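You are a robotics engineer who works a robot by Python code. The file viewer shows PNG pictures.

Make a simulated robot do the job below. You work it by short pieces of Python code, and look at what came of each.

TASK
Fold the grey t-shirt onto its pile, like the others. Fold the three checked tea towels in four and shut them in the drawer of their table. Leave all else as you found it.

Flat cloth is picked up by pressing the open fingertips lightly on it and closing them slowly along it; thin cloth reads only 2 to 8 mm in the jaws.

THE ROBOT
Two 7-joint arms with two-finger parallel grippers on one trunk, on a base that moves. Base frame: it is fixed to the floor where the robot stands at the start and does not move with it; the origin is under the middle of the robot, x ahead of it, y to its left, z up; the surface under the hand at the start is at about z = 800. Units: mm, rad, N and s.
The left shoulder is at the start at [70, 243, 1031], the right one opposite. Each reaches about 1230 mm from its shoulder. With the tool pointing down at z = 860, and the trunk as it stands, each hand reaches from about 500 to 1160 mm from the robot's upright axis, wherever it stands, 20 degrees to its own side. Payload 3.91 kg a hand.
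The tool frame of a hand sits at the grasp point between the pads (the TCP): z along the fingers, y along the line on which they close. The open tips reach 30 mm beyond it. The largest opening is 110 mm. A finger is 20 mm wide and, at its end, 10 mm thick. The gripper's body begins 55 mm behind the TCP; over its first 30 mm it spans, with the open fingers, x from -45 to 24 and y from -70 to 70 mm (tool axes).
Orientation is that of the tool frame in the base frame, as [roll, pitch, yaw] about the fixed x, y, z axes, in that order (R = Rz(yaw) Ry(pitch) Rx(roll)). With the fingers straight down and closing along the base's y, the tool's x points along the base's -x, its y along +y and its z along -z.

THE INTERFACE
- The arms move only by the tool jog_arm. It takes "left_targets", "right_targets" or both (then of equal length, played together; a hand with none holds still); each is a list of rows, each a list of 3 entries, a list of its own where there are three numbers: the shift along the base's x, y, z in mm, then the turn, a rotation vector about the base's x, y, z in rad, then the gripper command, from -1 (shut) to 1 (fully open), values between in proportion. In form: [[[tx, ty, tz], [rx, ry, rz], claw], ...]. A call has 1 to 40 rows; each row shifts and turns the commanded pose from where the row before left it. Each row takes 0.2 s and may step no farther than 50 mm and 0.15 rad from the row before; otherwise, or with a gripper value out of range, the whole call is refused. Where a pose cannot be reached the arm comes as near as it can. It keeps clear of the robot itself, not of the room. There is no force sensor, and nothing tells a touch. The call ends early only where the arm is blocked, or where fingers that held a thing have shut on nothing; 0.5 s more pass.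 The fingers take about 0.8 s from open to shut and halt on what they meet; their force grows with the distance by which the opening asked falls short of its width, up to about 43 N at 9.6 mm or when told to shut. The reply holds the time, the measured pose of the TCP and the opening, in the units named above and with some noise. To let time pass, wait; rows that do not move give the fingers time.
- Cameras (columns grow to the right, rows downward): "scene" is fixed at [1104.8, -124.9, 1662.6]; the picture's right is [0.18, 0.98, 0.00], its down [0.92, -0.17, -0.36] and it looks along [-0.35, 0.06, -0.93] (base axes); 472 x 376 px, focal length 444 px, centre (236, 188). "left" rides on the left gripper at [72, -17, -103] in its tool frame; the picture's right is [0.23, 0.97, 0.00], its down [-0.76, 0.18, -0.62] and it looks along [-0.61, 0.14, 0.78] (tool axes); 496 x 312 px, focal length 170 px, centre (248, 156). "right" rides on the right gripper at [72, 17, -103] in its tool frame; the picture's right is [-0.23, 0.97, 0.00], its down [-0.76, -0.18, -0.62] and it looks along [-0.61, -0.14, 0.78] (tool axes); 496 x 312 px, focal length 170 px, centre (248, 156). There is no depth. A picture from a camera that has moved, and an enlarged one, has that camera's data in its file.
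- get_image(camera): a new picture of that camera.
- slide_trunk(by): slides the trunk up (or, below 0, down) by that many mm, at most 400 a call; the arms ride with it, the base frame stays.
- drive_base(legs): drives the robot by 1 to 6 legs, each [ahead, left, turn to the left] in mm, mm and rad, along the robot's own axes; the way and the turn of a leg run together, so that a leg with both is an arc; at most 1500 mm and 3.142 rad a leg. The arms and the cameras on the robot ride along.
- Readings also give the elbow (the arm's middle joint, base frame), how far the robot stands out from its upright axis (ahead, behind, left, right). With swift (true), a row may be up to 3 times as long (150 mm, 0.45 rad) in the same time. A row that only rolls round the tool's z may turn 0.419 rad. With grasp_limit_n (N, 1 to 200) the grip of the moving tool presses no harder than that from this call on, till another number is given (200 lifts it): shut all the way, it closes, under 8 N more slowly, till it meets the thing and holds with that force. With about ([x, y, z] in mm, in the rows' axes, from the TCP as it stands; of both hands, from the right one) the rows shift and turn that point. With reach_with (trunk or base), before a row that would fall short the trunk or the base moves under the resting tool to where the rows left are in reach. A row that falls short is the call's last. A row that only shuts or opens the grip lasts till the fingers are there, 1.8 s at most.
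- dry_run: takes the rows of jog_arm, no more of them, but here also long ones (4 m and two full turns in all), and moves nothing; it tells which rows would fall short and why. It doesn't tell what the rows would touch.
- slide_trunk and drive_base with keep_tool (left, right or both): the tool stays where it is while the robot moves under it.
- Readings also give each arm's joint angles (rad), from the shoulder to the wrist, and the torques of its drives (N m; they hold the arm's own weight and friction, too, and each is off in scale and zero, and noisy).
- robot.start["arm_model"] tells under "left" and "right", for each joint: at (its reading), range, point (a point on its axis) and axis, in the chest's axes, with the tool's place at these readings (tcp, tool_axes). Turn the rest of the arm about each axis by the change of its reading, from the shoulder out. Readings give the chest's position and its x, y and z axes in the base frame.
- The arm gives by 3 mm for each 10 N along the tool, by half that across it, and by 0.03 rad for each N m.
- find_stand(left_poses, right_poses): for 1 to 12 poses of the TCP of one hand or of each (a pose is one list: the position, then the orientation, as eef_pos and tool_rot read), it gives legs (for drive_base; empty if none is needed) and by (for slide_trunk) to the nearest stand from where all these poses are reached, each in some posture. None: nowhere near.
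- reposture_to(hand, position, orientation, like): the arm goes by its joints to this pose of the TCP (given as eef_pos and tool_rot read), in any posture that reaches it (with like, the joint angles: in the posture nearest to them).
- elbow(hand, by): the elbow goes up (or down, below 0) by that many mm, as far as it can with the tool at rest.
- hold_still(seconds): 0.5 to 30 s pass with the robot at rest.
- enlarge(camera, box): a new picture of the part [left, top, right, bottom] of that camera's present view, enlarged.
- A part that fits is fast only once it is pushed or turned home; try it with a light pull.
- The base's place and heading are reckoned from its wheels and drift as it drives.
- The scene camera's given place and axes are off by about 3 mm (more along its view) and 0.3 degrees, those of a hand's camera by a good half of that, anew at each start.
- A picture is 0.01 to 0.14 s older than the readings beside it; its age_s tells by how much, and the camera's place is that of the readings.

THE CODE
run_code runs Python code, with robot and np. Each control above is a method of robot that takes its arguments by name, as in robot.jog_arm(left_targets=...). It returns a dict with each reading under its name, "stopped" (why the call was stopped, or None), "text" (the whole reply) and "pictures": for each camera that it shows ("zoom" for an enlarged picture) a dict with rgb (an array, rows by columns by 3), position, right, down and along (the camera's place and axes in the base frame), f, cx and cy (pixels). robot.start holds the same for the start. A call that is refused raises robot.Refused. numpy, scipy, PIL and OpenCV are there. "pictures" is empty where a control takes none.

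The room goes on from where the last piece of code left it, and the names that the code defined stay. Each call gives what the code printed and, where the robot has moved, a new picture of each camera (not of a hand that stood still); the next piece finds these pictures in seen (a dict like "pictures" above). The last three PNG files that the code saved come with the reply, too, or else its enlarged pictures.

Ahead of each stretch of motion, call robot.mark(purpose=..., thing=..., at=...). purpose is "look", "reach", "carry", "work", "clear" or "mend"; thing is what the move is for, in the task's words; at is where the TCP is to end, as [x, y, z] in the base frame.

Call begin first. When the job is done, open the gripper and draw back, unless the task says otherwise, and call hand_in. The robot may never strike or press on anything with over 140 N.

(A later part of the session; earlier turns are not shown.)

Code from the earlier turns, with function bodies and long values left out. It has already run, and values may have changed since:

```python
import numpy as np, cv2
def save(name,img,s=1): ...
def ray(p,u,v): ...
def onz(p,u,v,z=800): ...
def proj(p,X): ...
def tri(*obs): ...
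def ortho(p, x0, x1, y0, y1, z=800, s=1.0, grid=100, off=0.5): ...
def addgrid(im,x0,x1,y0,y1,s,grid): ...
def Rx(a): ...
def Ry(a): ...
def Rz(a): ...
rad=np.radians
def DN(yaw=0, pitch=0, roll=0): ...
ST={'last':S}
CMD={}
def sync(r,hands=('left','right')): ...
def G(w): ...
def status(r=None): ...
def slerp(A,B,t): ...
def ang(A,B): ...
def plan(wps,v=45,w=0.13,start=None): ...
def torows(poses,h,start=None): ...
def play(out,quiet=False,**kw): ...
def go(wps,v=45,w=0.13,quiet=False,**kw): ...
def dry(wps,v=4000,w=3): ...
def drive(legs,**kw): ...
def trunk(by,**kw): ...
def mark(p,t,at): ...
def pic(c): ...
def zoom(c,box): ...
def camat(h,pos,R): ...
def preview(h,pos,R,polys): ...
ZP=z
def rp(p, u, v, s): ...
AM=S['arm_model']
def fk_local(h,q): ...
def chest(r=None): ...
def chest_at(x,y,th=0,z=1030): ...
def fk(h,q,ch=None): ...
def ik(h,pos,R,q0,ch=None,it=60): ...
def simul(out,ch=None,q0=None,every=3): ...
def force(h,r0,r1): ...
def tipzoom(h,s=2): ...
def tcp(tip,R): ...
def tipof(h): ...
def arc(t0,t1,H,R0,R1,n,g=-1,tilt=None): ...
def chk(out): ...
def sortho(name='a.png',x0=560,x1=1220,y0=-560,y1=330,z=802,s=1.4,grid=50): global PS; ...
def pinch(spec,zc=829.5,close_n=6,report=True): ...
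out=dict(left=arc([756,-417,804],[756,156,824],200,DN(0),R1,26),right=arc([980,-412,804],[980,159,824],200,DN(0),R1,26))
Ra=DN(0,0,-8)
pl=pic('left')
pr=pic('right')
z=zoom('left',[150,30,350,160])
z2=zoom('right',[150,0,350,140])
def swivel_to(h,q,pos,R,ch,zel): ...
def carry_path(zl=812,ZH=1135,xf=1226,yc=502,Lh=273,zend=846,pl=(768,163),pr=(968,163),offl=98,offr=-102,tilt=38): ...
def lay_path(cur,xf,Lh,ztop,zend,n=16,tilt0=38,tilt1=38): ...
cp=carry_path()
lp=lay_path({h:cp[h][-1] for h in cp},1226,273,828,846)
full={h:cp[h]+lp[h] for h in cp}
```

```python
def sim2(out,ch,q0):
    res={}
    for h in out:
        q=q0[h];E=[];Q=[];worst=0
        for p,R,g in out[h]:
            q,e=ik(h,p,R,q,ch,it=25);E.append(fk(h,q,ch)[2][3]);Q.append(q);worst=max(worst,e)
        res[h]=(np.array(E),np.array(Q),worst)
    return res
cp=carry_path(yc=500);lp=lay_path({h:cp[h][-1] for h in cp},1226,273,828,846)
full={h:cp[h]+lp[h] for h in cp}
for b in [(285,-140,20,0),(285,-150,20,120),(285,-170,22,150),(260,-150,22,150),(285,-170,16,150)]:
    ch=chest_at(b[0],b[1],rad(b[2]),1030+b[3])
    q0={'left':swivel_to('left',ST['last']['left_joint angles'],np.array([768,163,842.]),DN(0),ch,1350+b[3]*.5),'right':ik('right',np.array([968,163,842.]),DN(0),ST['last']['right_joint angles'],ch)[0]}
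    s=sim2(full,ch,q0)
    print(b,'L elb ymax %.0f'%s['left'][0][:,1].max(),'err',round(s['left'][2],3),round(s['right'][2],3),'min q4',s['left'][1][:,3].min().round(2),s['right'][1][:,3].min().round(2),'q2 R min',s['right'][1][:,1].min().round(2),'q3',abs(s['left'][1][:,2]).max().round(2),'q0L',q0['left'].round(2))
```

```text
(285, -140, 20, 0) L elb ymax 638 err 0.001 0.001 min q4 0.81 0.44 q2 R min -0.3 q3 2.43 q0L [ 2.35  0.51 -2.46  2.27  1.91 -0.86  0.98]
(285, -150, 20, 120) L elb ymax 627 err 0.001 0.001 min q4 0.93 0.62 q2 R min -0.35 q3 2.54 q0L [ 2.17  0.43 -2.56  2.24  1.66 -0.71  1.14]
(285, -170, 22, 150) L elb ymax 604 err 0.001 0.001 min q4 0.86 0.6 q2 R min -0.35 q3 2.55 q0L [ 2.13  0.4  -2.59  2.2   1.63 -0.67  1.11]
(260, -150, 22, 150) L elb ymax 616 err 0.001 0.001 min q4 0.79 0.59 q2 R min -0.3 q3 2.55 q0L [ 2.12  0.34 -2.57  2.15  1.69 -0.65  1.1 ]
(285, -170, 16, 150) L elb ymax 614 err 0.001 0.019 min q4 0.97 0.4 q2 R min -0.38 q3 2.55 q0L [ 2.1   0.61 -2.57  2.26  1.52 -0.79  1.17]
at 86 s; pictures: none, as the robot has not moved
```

```python
def sim_base(b1,q=None,poses=None,n=12):
    r=ST['last'];b0=np.array(list(r['robot x, y, heading'])+[r['chest position'][2]]);q=q or {h:np.array(r[h+'_joint angles']) for h in CMD};E={h:[] for h in q}
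    for i in range(1,n+1):
        b=b0+(np.array(b1)-b0)*i/n;ch=chest_at(*b)
        for h in q:
            P,R=(poses or CMD)[h][:2];q[h],e=ik(h,P,R,q[h],ch);E[h].append(list(fk(h,q[h],ch)[2][3])+[e])
    return q,ch,{h:np.array(E[h]) for h in E}
for b in [(275,-165,rad(22),1160),(275,-175,rad(22),1180)]:
    q,ch,E=sim_base(b);print(E['left'].max(0).round(3),E['right'].max(0).round(3),q)
    s=sim2(full,ch,q)
    print(b,'L elb ymax %.0f'%s['left'][0][:,1].max(),'err',round(s['left'][2],3),round(s['right'][2],3),'min q4',s['left'][1][:,3].min().round(2),s['right'][1][:,3].min().round(2),'q2 R min',s['right'][1][:,1].min().round(2))
    # closest approach of the arms
    def seg(a,b,n=12): return a+(b-a)*np.linspace(0,1,n)[:,None]
    dm=[]
    for i in range(len(full['left'])):
        A=fk('left',s['left'][1][i],ch);B=fk('right',s['right'][1][i],ch)
        pa=np.vstack([seg(A[2][3],A[2][5]),seg(A[2][5],A[0])]);pb=np.vstack([seg(B[2][3],B[2][5]),seg(B[2][5],B[0])])
        dm.append(np.linalg.norm(pa[:,None]-pb[None],axis=2).min())
    print(np.round(dm))
```

```text
[ 502.491  601.539 1290.105    0.   ] [ 949.322 -287.416 1288.139    0.   ] {'left': array([ 1.93117744,  0.74789252, -2.10801803,  2.23218814,  1.60994186,
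       -1.18799109,  1.02167243]), 'right': array([ 1.84637671,  0.29245067, -2.04420783,  1.63210378, -1.31044628,
        1.17609014, -1.53370558])}
(275, -165, np.float64(0.3839724354387525), 1160) L elb ymax 619 err 0.001 0.001 min q4 0.8 0.55 q2 R min -0.32
[200. 200. 200. 200. 200. 200. 200. 200. 200. 200. 200. 199. 199. 198.
 196. 195. 192. 190. 188. 186. 185. 183. 182. 181. 179. 178. 178. 177.
 177. 175. 174. 174. 174. 176. 176. 176. 176. 176. 176. 176. 176. 176.
 176. 176. 176. 176. 176. 176. 176.]
[ 502.063  601.157 1298.643    0.   ] [ 949.955 -284.147 1296.3      0.   ] {'left': array([ 1.90715823,  0.75828572, -2.12769938,  2.22250854,  1.57579893,
       -1.17203834,  1.01107942]), 'right': array([ 1.82263723,  0.26931663, -2.05398071,  1.60696861, -1.32156506,
        1.1592503 , -1.5318453 ])}
(275, -175, np.float64(0.3839724354387525), 1180) L elb ymax 608 err 0.001 0.001 min q4 0.79 0.51 q2 R min -0.35
[200. 200. 200. 200. 200. 200. 200. 200. 200. 200. 200. 199. 199. 198.
 196. 195. 192. 190. 188. 186. 185. 183. 182. 181. 179. 178. 178. 177.
 176. 174. 173. 173. 173. 175. 176. 176. 176. 176. 176. 176. 176. 176.
 176. 176. 176. 176. 176. 176. 176.]
at 86 s; pictures: none, as the robot has not moved
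```

```python
def leg_to(x,y,th):
    x0,y0,t0=ST['last']['robot x, y, heading'];d=Rz(-t0)[:2,:2]@np.array([x-x0,y-y0]);t=th-t0
    V=np.eye(2) if abs(t)<1e-4 else np.array([[np.sin(t)/t,-(1-np.cos(t))/t],[(1-np.cos(t))/t,np.sin(t)/t]])
    a=np.linalg.solve(V,d);return [float(a[0]),float(a[1]),float(t)]
mark('reach','grey t-shirt',[768,163,842])
trunk(140,keep_tool='both')
drive([leg_to(275,-172,rad(22))],keep_tool='both')
pl=pic('left');pr=pic('right')
save('a.png',np.hstack([ortho(pl,680,900,100,260,z=810,s=4,grid=20),ortho(pr,850,1070,100,260,z=810,s=4,grid=20)]))
```

```text
left [759.3, 177.9, 914.2] err [0. 0. 0.] rerr 0.000 w 43.5 elb [533.0, 600.0, 1259.0] q [ 2.03  1.15 -2.23  2.37  1.52 -1.27  1.18]
right [968.8, 178.5, 914.1] err [0. 0. 0.] rerr 0.000 w 44.0 elb [818.0, -281.0, 1269.0] q [ 1.78 -0.1  -1.96  1.35 -1.27  1.22 -1.79]
base [223.0, -119.0, -0.007] out [800.0, 270.0, 820.0, 310.0] chest [234.2, -115.3, 1169.0] t 88.3 stopped: None
left [756.9, 181.1, 915.3] err [0. 0. 0.] rerr 0.000 w 43.5 elb [475.0, 553.0, 1296.0] q [ 1.93  0.77 -2.11  2.26  1.58 -1.19  1.04]
right [966.7, 183.7, 915.2] err [0. 0. 0.] rerr 0.000 w 44.0 elb [951.0, -284.0, 1306.0] q [ 1.86  0.28 -2.06  1.65 -1.31  1.15 -1.52]
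base [274.9, -173.4, 0.388] out [830.0, 270.0, 690.0, 440.0] chest [286.9, -167.9, 1170.4] t 92.3 stopped: None
at 92 s; pictures: scene, right, left, a.png
```

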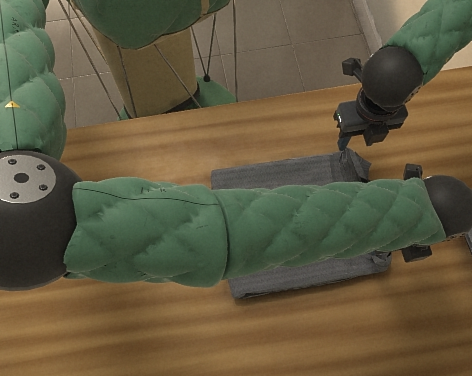

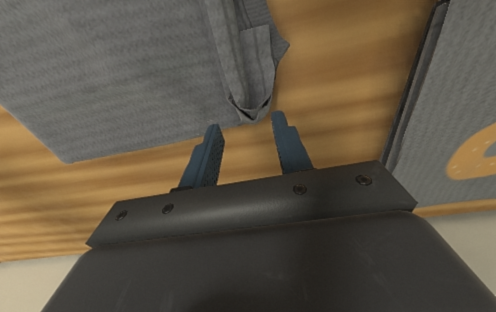

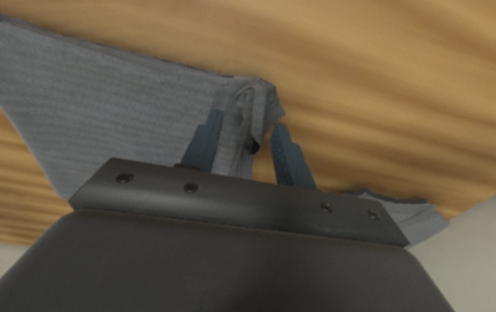

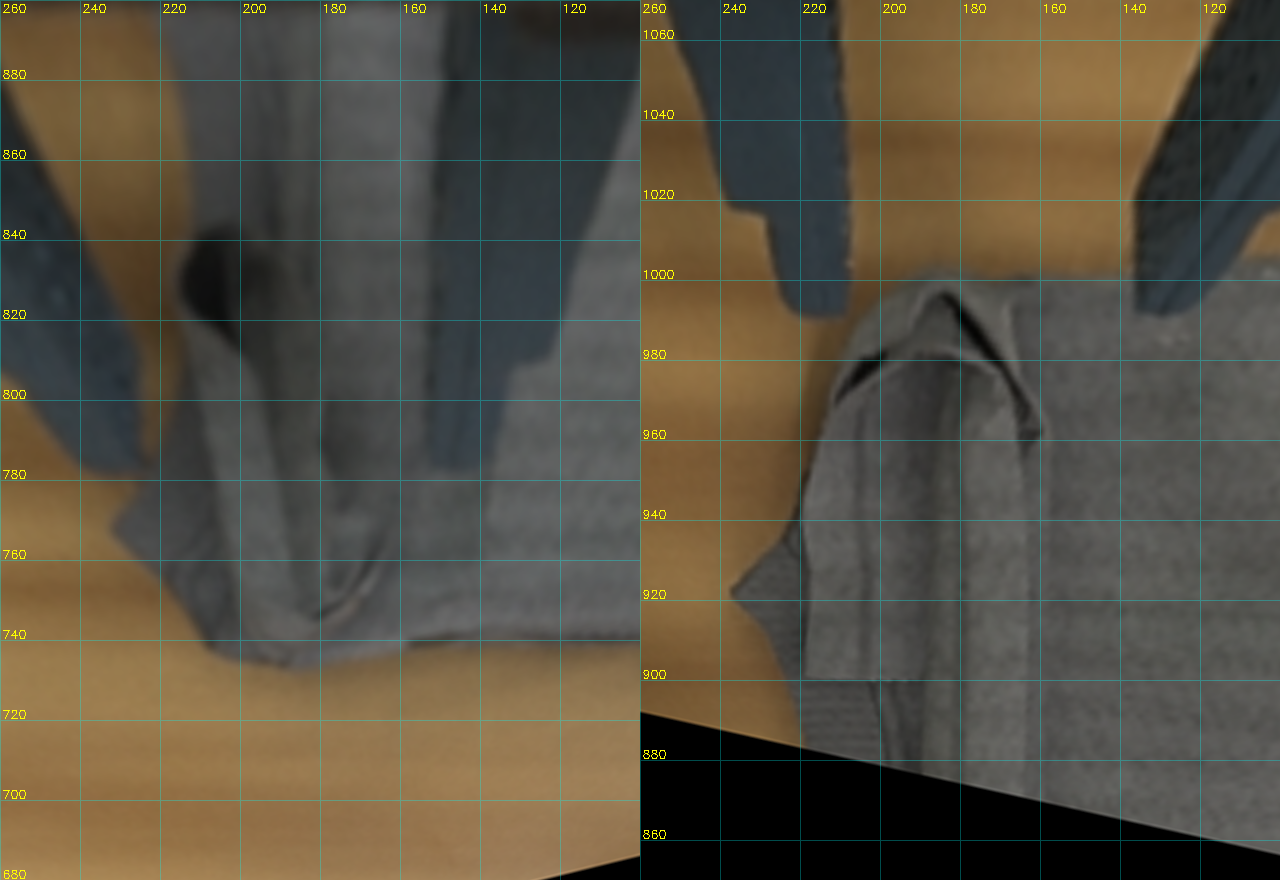

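```python
mark('reach','grey t-shirt',[764,178,847])
r=go([dict(left=([764,122,862],DN(0),48),right=([964,122,862],DN(0),48),v=30),dict(left=([764,124,847],),right=([964,124,847],),n=1),
      dict(left=([764,178,847],),right=([964,178,847],),n=5)])
pl=pic('left');pr=pic('right')
save('a.png',np.hstack([ortho(pl,680,900,100,260,z=810,s=4,grid=20),ortho(pr,850,1070,100,260,z=810,s=4,grid=20)]))
z=zoom('left',[150,30,350,160]);z2=zoom('right',[150,0,350,140]);save('b.png',np.hstack([z['rgb'][::-1,::-1],z2['rgb'][::-1,::-1]]).astype(float).clip(0,170)*1.5,1.4)
```

```text
left [763.6, 179.4, 846.5] err [-0.4  1.4 -0.5] rerr 0.003 w 47.7 elb [501.0, 548.0, 1259.0] q [ 1.83  0.74 -2.15  2.22  1.46 -1.13  1.06]
right [963.2, 178.3, 846.8] err [-0.8  0.3 -0.2] rerr 0.004 w 48.0 elb [959.0, -277.0, 1268.0] q [ 1.79  0.27 -2.1   1.64 -1.38  1.09 -1.48]
base [274.9, -173.3, 0.388] out [830.0, 270.0, 680.0, 440.0] chest [287.0, -167.9, 1170.9] t 95.2 stopped: None
at 96 s; pictures: scene, right, left, a.png, b.png
```

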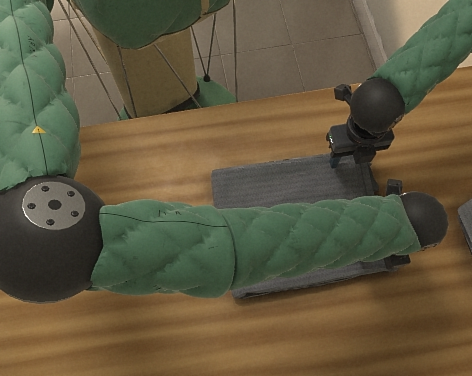

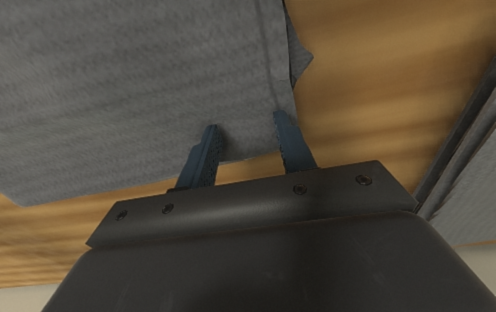

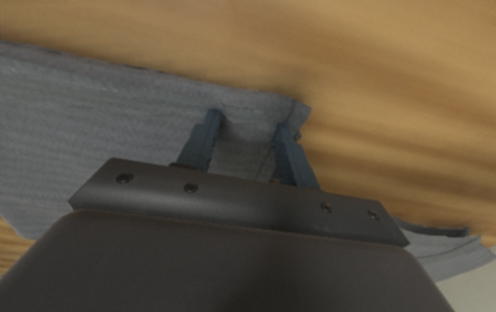

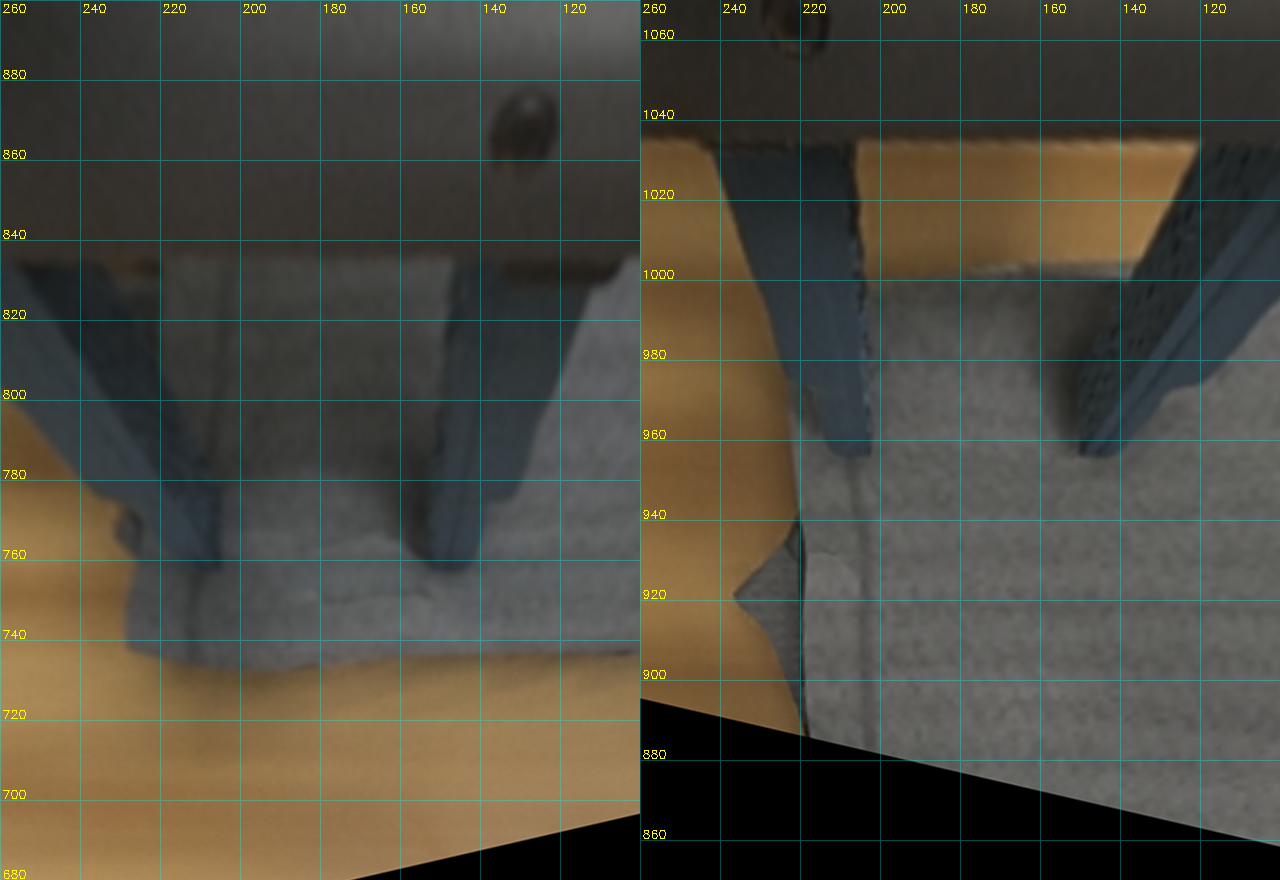

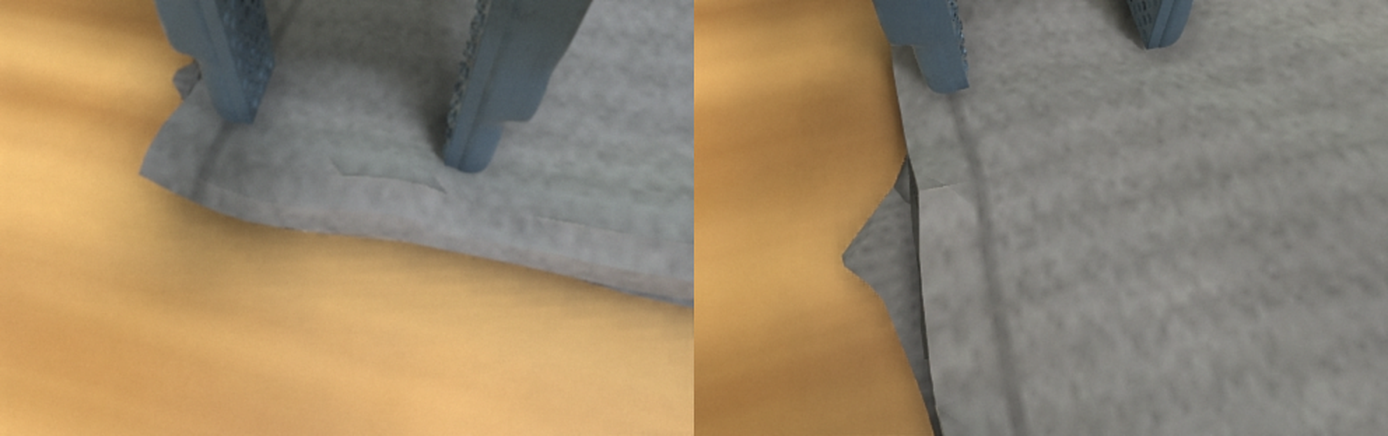

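```python
r0=ST['last']
r1=go([dict(left=([764,177,836.5],),right=([964,177,836.5],),v=5)],quiet=True)
for h in CMD: print(h,r1[h+'_eef_pos'],force(h,r0,r1))
r=go([dict(left=([764,161,836.5],None,0),right=([964,161,836.5],None,0),n=9),dict(left=(),right=(),n=2)])
z=zoom('left',[150,30,350,160]);z2=zoom('right',[150,20,350,150]);save('b.png',np.hstack([z['rgb'][::-1,::-1],z2['rgb'][::-1,::-1]]).astype(float).clip(0,170)*1.5,1.4)
```

```text
left [763.7, 178.3, 838.5] [ 0.3 -0.6  5.4]
right [963.3, 177.9, 838.0] [1.2 1.1 2.8]
left [763.9, 162.8, 838.2] err [-0.1  1.8  1.7] rerr 0.003 w 6.1 elb [518.0, 539.0, 1256.0] q [ 1.82  0.7  -2.16  2.22  1.45 -1.12  1.1 ]
right [963.2, 162.6, 838.1] err [-0.8  1.6  1.6] rerr 0.003 w 3.4 elb [960.0, -286.0, 1268.0] q [ 1.79  0.28 -2.12  1.67 -1.39  1.07 -1.47]
base [274.9, -173.3, 0.388] out [820.0, 270.0, 660.0, 450.0] chest [286.2, -168.3, 1170.6] t 99.0 stopped: None
at 99 s; pictures: scene, right, left, b.png
```

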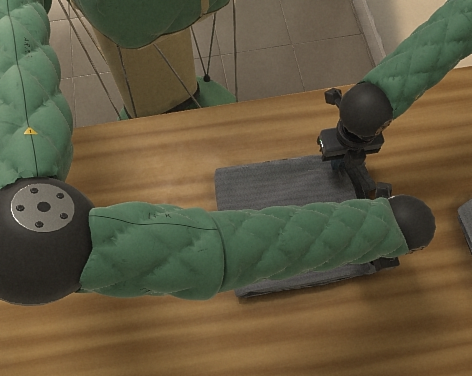

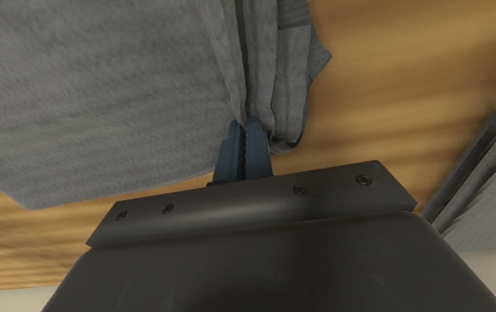

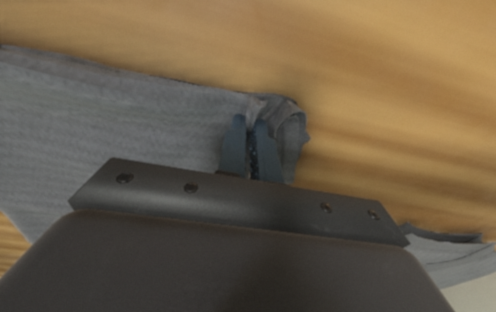

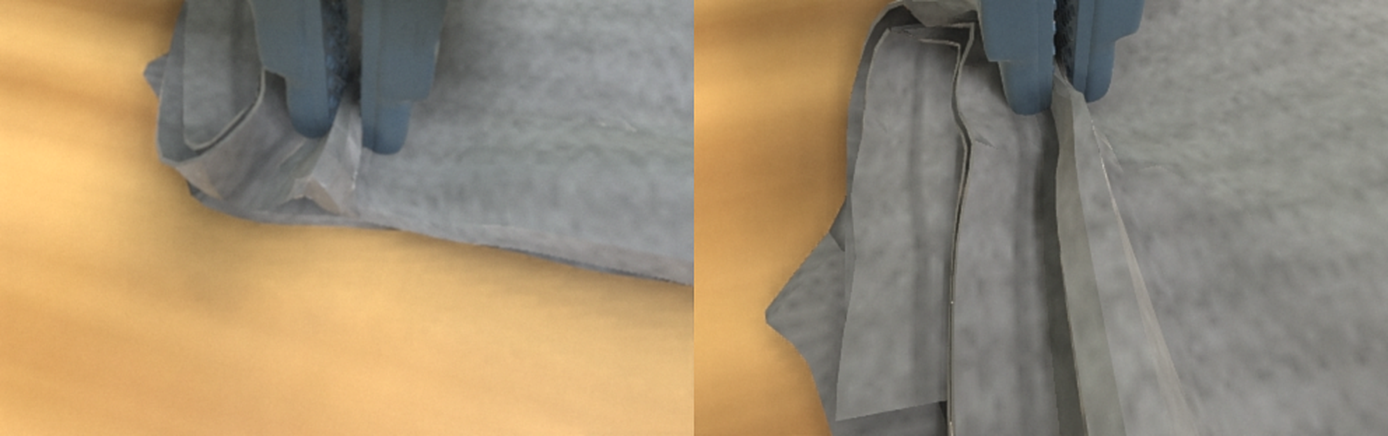

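```python
mark('mend','grey t-shirt',[764,138,834])
go([dict(left=([764,177,837],None,48),right=([964,177,837],None,48),n=6),dict(left=(),right=(),n=1),
    dict(left=([764,177,848],),right=([964,177,848],),n=1),dict(left=([764,164,848],None,72),right=([962,164,848],None,72),n=2),dict(left=(),right=(),n=1)],quiet=True)
r0=ST['last']
z=zoom('left',[150,30,350,160]);z2=zoom('right',[150,20,350,150]);save('a.png',np.hstack([z['rgb'][::-1,::-1],z2['rgb'][::-1,::-1]]).astype(float).clip(0,170)*1.5,1.4)
```

```text
at 102 s; pictures: scene, right, left, a.png
```

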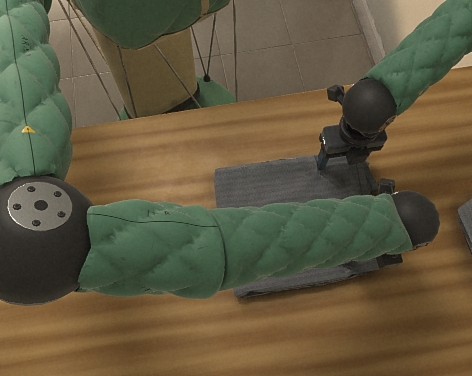

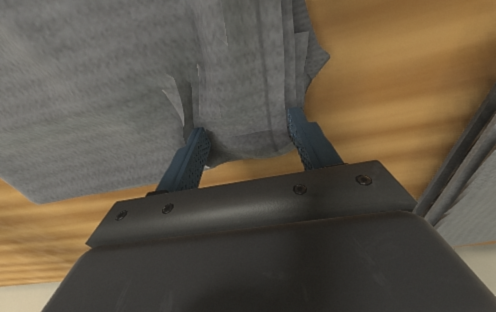

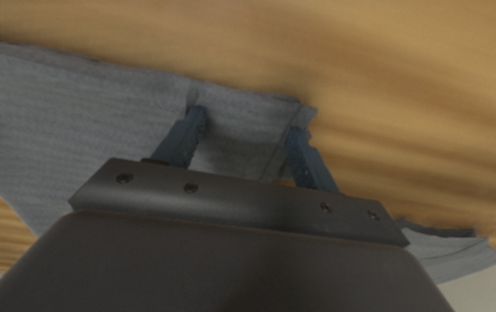

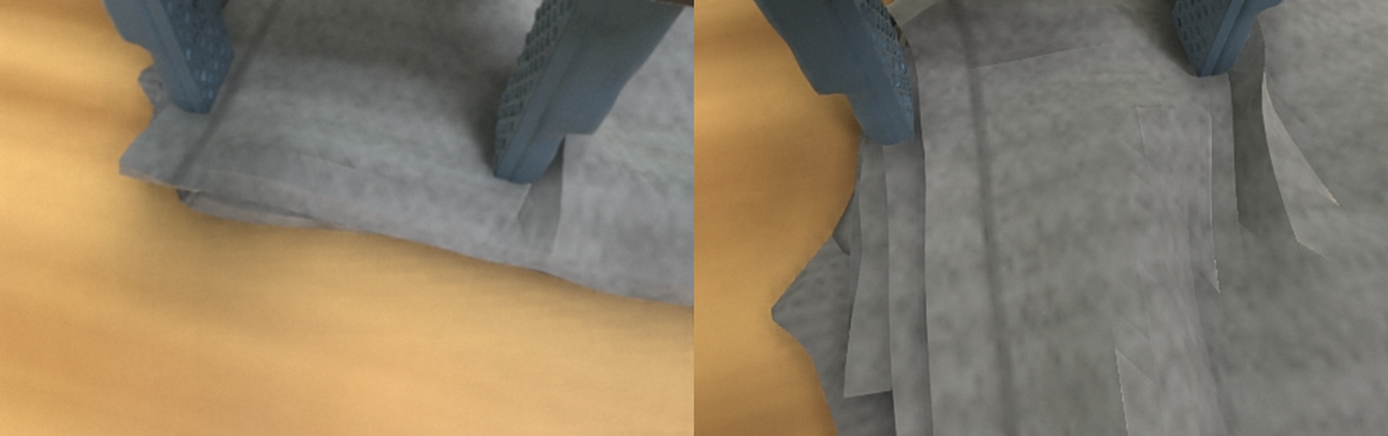

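```python
r1=go([dict(left=([764,164,833],),right=([962,164,832.5],),v=5)],quiet=True)
for h in CMD: print(h,r1[h+'_eef_pos'],force(h,r0,r1))
r=go([dict(left=([764,140,833],None,6),right=([962,140,832.5],None,6),n=18),dict(left=(None,None,0),right=(None,None,0),n=1),dict(left=(),right=(),n=2)])
z=zoom('left',[150,30,350,160]);z2=zoom('right',[150,20,350,150]);save('b.png',np.hstack([z['rgb'][::-1,::-1],z2['rgb'][::-1,::-1]]).astype(float).clip(0,170)*1.5,1.4)
```

```text
left [763.5, 165.0, 837.1] [ 0.6  0.2 11.8]
right [961.0, 165.0, 836.9] [2.2 1.2 9.7]
left [764.3, 142.5, 837.6] err [0.3 2.5 4.6] rerr 0.006 w 11.4 elb [537.0, 527.0, 1256.0] q [ 1.81  0.66 -2.15  2.22  1.44 -1.12  1.15]
right [961.0, 143.3, 837.1] err [-1.   3.3  4.6] rerr 0.006 w 8.6 elb [962.0, -304.0, 1270.0] q [ 1.8   0.32 -2.13  1.71 -1.41  1.06 -1.46]
base [274.9, -173.4, 0.388] out [810.0, 270.0, 650.0, 470.0] chest [285.3, -168.7, 1169.9] t 112.3 stopped: None
at 114 s; pictures: scene, right, left, b.png
```

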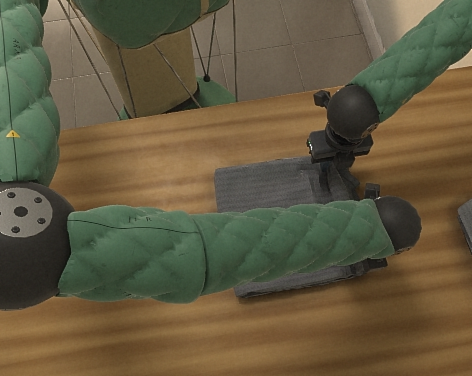

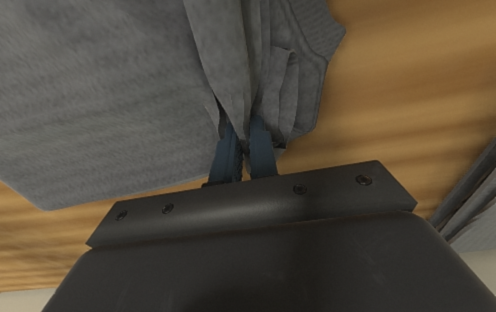

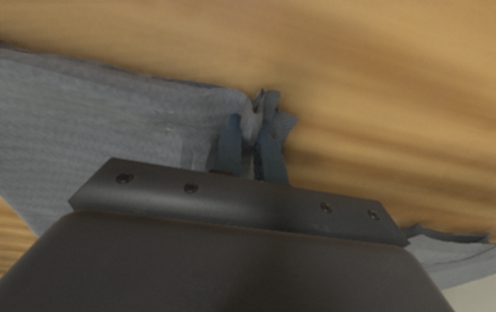

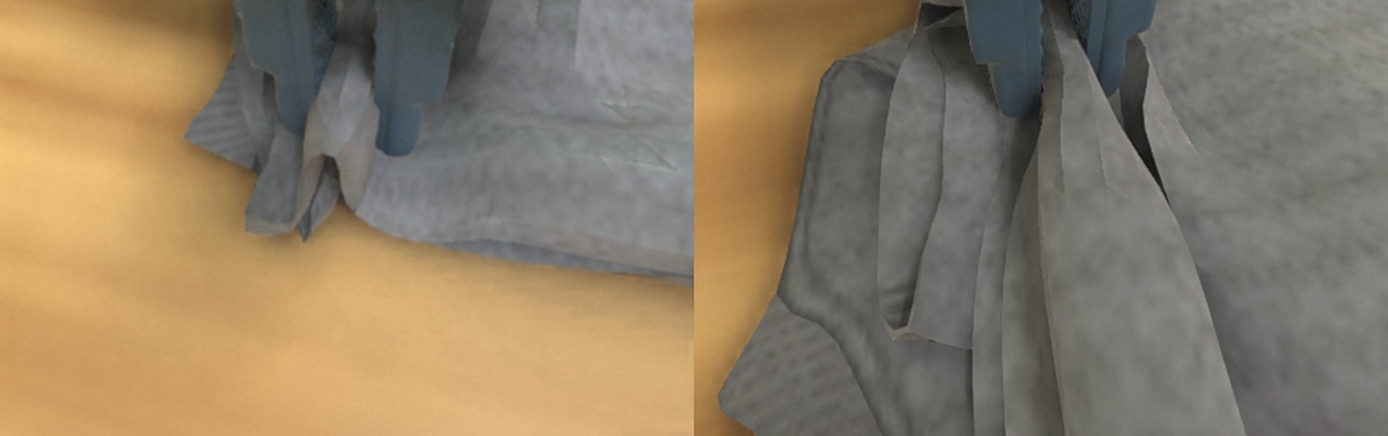

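```python
def planted(Pin,W,R,sg=1): return np.array(Pin,float)+sg*W/2*R[:,1]-30*R[:,2]
mark('mend','grey t-shirt',[962,143,833])
o=[]
for W,ro,z in [(10,4,806),(14,10,807),(24,14,807),(36,14,807),(50,14,807),(62,12,807),(62,12,807),(62,6,806),(62,0,805),(62,-4.4,803.5),(62,-4.4,803)]:
    R=DN(0,0,ro);o.append([planted([962,138,z],W,R),R,G(W)])
r=play(dict(right=o))
z2=zoom('right',[150,20,350,150]);save('b.png',z2['rgb'][::-1,::-1].astype(float).clip(0,170)*1.5,2)
pr=pic('right');save('a.png',ortho(pr,850,1070,100,260,z=805,s=4,grid=20))
print(force('right',r0,r))
```

```text
left [764.3, 142.2, 837.6] err [0.3 2.2 4.6] rerr 0.004 w 11.4 elb [537.0, 528.0, 1256.0] q [ 1.81  0.66 -2.15  2.22  1.44 -1.12  1.15]
right [960.9, 172.5, 834.5] err [-1.1  1.3  4. ] rerr 0.005 w 61.8 elb [956.0, -260.0, 1265.0] q [ 1.78  0.24 -2.12  1.62 -1.36  1.15 -1.48]
base [274.9, -173.4, 0.388] out [830.0, 270.0, 650.0, 420.0] chest [285.3, -168.5, 1170.5] t 116.8 stopped: None
[-0.3 -0.9  8.8]
at 118 s; pictures: scene, right, b.png, a.png
```

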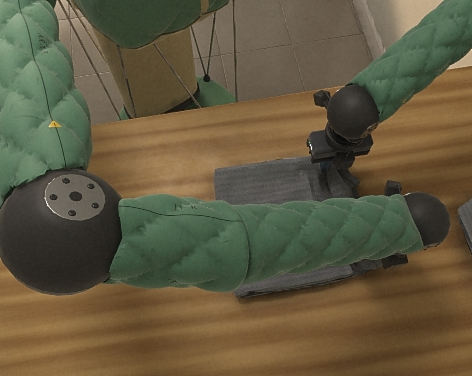

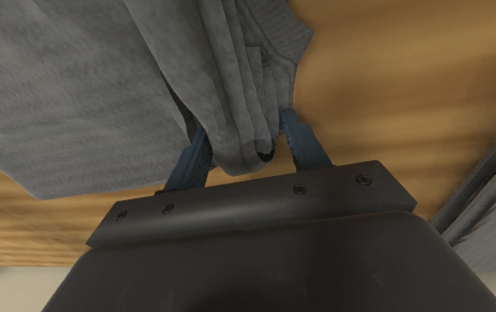

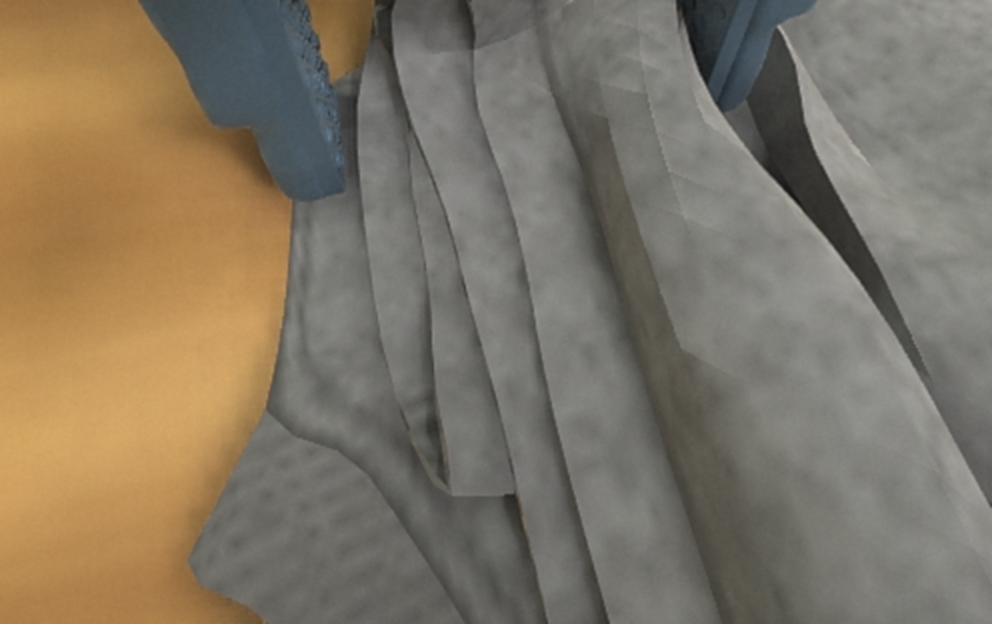

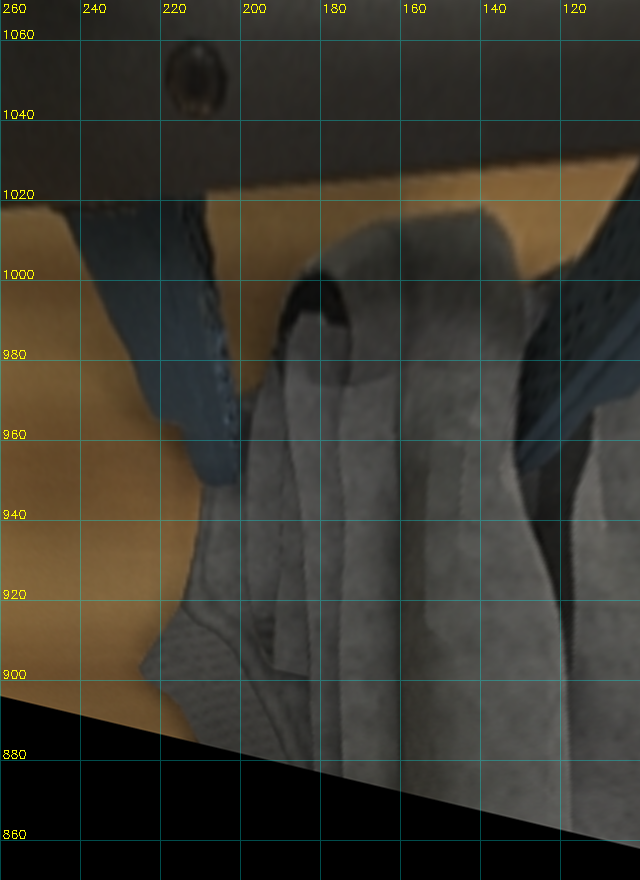

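```python
status()
mark('mend','grey t-shirt',[962,143,833])
o=[]
Ws=np.linspace(62,8,16)[1:]
for W in list(Ws)+[0,0,0]:
    Wg=max(W,14);ro=-min(9,np.degrees(np.arctan(5.5/(Wg+10))))
    R=DN(0,0,ro);o.append([planted([962,137,803],Wg,R),R,G(W)])
r=play(dict(right=o))
z2=zoom('right',[150,20,350,150]);save('b.png',z2['rgb'][::-1,::-1].astype(float).clip(0,170)*1.5,2)
pr=pic('right');save('a.png',ortho(pr,850,1070,100,260,z=805,s=4,grid=20))
```

```text
left [764.3, 142.2, 837.6] err [0.3 2.2 4.6] rerr 0.004 w 11.4 elb [537.0, 528.0, 1256.0] q [ 1.81  0.66 -2.15  2.22  1.44 -1.12  1.15]
right [960.9, 172.5, 834.5] err [-1.1  1.3  4. ] rerr 0.005 w 61.8 elb [956.0, -260.0, 1265.0] q [ 1.78  0.24 -2.12  1.62 -1.36  1.15 -1.48]
base [274.9, -173.4, 0.388] out [830.0, 270.0, 650.0, 420.0] chest [285.3, -168.5, 1170.5] t 116.8 stopped: None
left [764.3, 142.2, 837.6] err [0.3 2.2 4.6] rerr 0.004 w 11.4 elb [537.0, 528.0, 1256.0] q [ 1.81  0.66 -2.15  2.22  1.44 -1.12  1.15]
right [960.6, 151.3, 835.2] err [-1.4  2.7  3.7] rerr 0.002 w 9.3 elb [954.0, -261.0, 1274.0] q [ 1.8   0.24 -2.15  1.63 -1.34  1.2  -1.49]
base [274.9, -173.4, 0.388] out [830.0, 270.0, 650.0, 430.0] chest [285.2, -168.6, 1170.1] t 123.0 stopped: None
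at 123 s; pictures: scene, right, b.png, a.png
```

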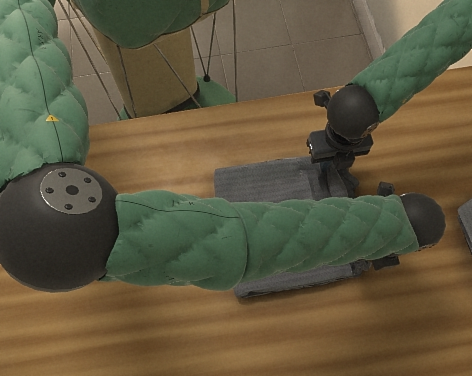

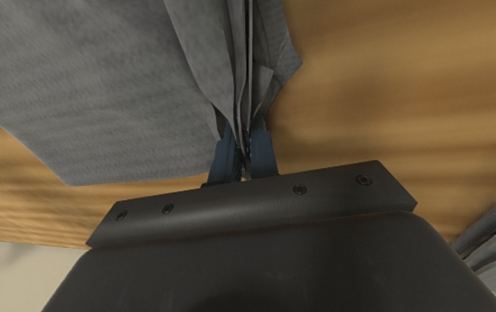

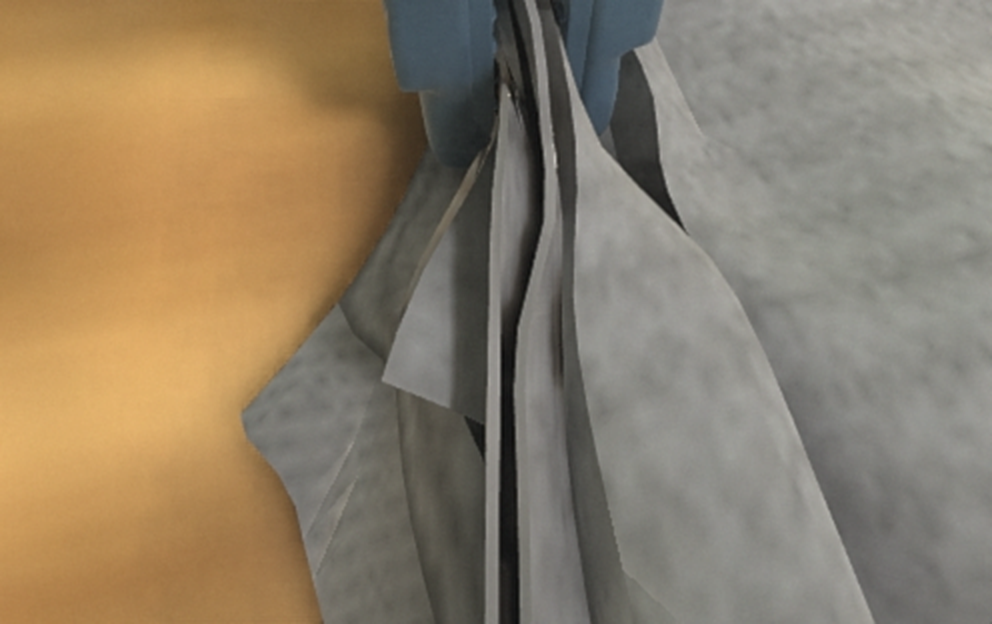

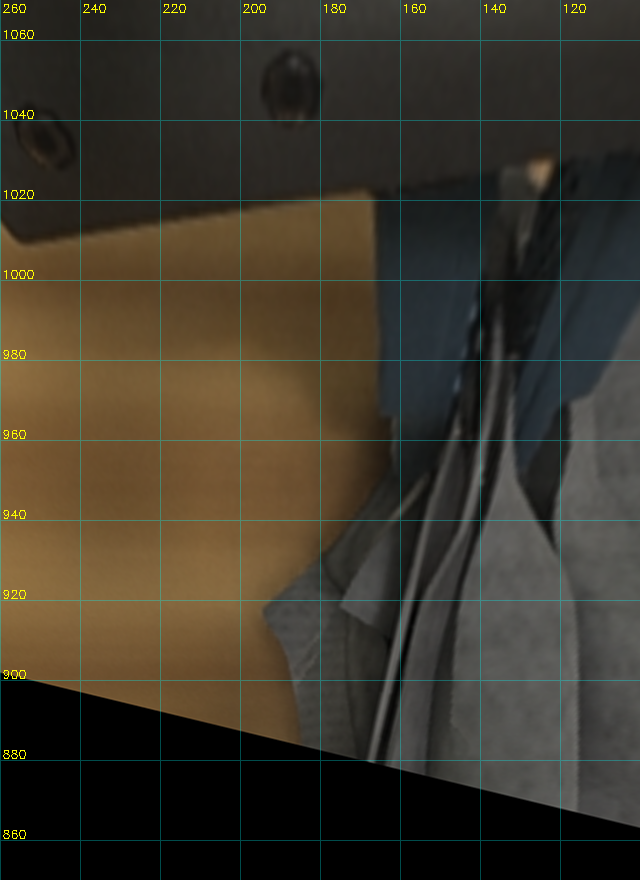

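```python
mark('carry','grey t-shirt',[864,110,910])
r=go([dict(left=([764,138,850],),right=([962,140,850],DN(0,0,-4)),n=2),dict(left=([764,125,910],),right=([964,125,910],DN(0)),n=3)])
z=zoom('left',[130,0,370,160]);z2=zoom('right',[130,0,370,160]);save('b.png',np.hstack([z['rgb'][::-1,::-1],z2['rgb'][::-1,::-1]]).astype(float).clip(0,170)*1.5,1.4)
zs=zoom('scene',[200,130,440,310]);save('a.png',zs['rgb'][::-1,::-1].astype(float).clip(0,150)*1.7,2)
```

```text
left [763.9, 127.1, 909.0] err [-0.1  2.1 -1. ] rerr 0.003 w 11.2 elb [527.0, 524.0, 1298.0] q [ 1.9   0.66 -2.08  2.26  1.57 -1.18  1.14]
right [963.7, 126.5, 909.2] err [-0.3  1.5 -0.8] rerr 0.004 w 8.6 elb [955.0, -335.0, 1314.0] q [ 1.89  0.37 -2.1   1.76 -1.34  1.12 -1.49]
base [274.9, -173.4, 0.388] out [810.0, 270.0, 650.0, 500.0] chest [287.2, -168.5, 1170.8] t 124.7 stopped: None
at 125 s; pictures: scene, right, left, b.png, a.png
```

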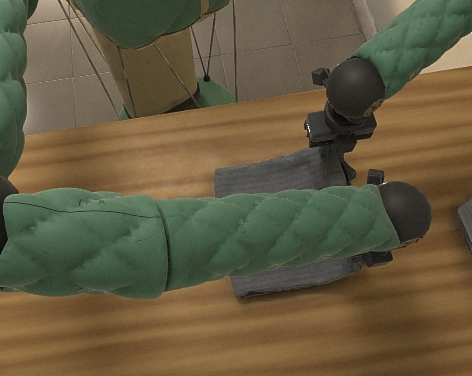

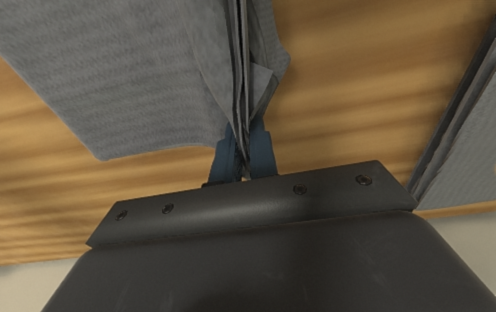

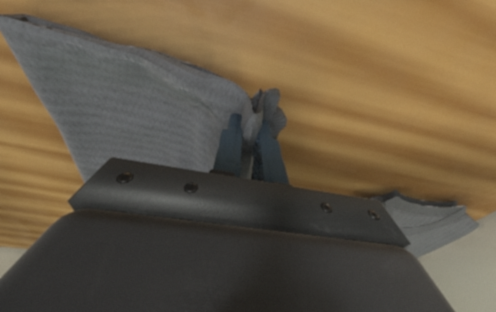

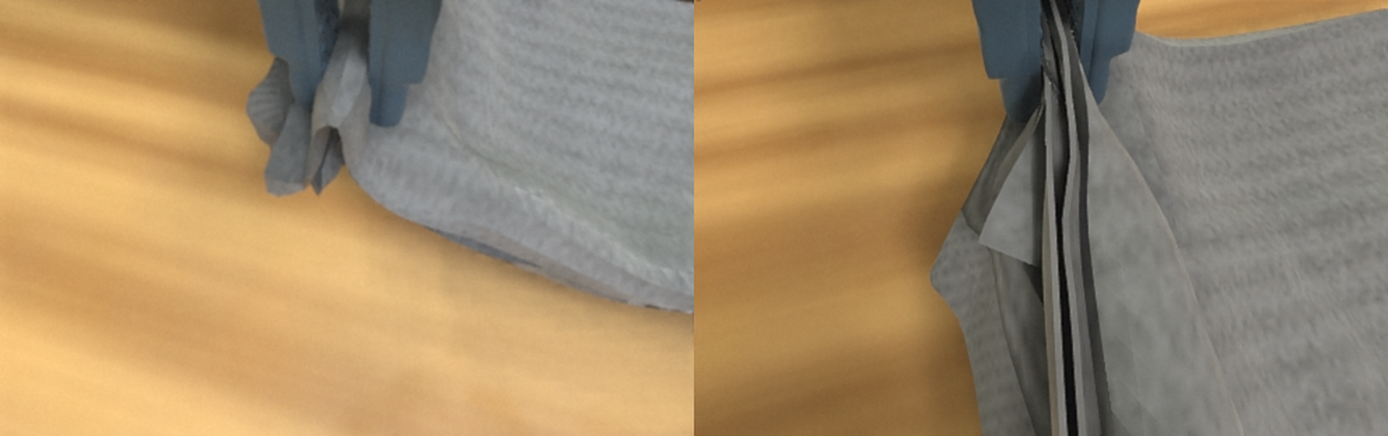

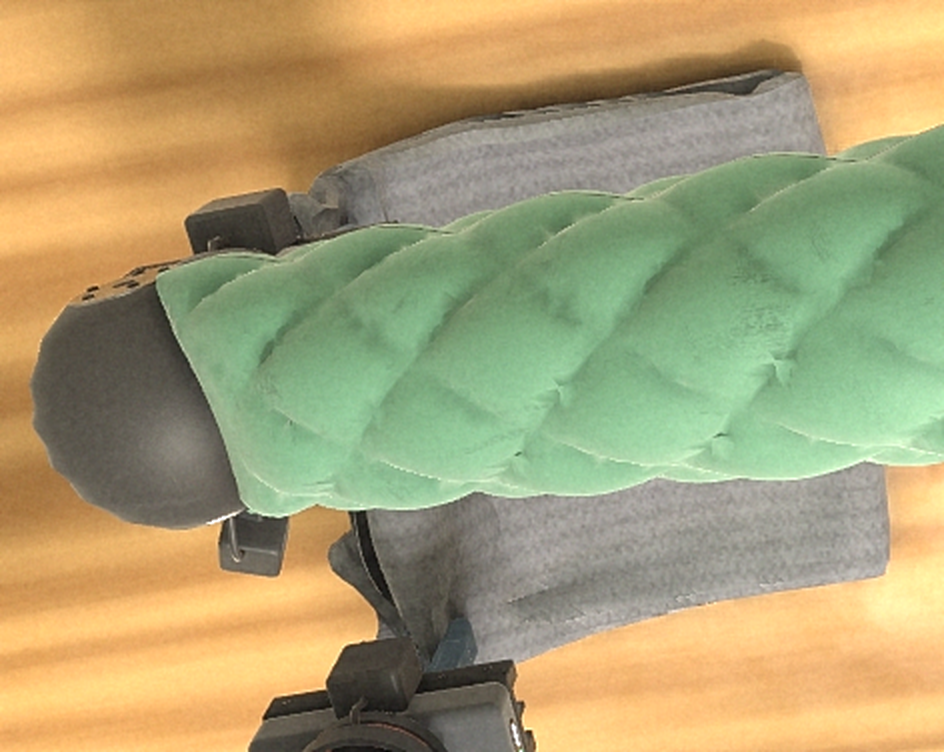

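```python
def carry2(ZH=1108,xf=1224,yl=607,yr=407,tilt=36):
    o={'left':[],'right':[]};tl=tipof('left');tr=tipof('right')
    c0=(tl+tr)/2;hw=(tr[0]-tl[0])/2;n1=7
    for i in range(1,n1+1):
        s=i/n1
        for h,p in (('left',tl),('right',tr)):
            o[h].append([tcp([p[0],p[1]-40*np.sin(np.pi*s*.75),p[2]+(ZH-p[2])*np.sin(np.pi*s/2)**1.0*(.5)+(ZH-p[2])*s*.5],DN(0)),DN(0),-1])
    c0=c0[:2]+[0,-40*np.sin(np.pi*.75)];c1=np.array([xf,(yl+yr)/2]);n2=24
    for i in range(1,n2+1):
        s=(1-np.cos(np.pi*i/n2))/2*.8+.2*i/n2;a=-90*min(1,s*1.08);c=c0+(c1-c0)*s
        for h,sg in (('left',-1),('right',1)):
            d=Rz(rad(a))@np.array([sg*hw,0,0])
            R=(Rx(rad(8*s)) if h=='left' else np.eye(3))@Ry(-rad(tilt*s))@DN(a)
            o[h].append([tcp([c[0]+d[0],c[1]+d[1],ZH],R),R,-1])
    return o
cp=carry2();chk(cp)
lp=lay_path({h:cp[h][-1] for h in cp},1224,242,828,848,tilt0=36,tilt1=36)
full={h:cp[h]+lp[h] for h in cp}
s=sim2(full,chest(),{h:np.array(ST['last'][h+'_joint angles']) for h in cp})
print('L elb y',s['left'][0][:,1].round(),s['left'][2],s['right'][2])
d=dry(cp)
```

```text
left 31 max step 43.7 0.112
right 31 max step 43.7 0.110
L elb y [519. 513. 508. 504. 503. 504. 507. 510. 515. 521. 528. 535. 542. 548.
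 553. 557. 560. 561. 560. 558. 555. 549. 543. 535. 525. 515. 504. 496.
 490. 484. 481. 484. 486. 501. 514. 526. 537. 546. 555. 563. 570. 576.
 582. 587. 592. 596. 600. 604. 607.] 0.0009508270827499698 0.000983440414863857
every row is in reach
at 125 s; pictures: scene
```

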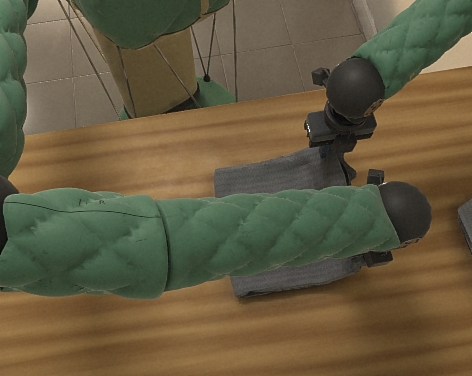

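```python
mark('carry','grey t-shirt',cp['left'][-1][0])
r=play(cp)
pl=pic('left');pr=pic('right')
save('a.png',np.hstack([pl['rgb'][::-1,::-1],pr['rgb'][::-1,::-1]]),1.5)
save('b.png',np.hstack([ortho(pl,840,1340,300,740,z=828,s=1.5,grid=50),ortho(pr,840,1340,300,740,z=828,s=1.5,grid=50)]))
```

```text
left [1206.6, 605.9, 1130.1] err [ 0.2  2.3 -1.9] rerr 0.004 w 10.6 elb [589.0, 489.0, 1261.0] q [ 1.77  0.55 -1.74  0.86  1.67 -0.98 -1.7 ]
right [1206.1, 409.2, 1131.9] err [-0.3  2.2 -0.4] rerr 0.006 w 8.2 elb [837.0, -38.0, 1313.0] q [ 1.88 -0.23 -2.12  0.61 -1.5   1.25 -0.32]
base [274.9, -173.4, 0.388] out [1190.0, 270.0, 580.0, 320.0] chest [289.1, -164.4, 1171.3] t 132.1 stopped: None
at 133 s; pictures: scene, right, left, a.png, b.png
```

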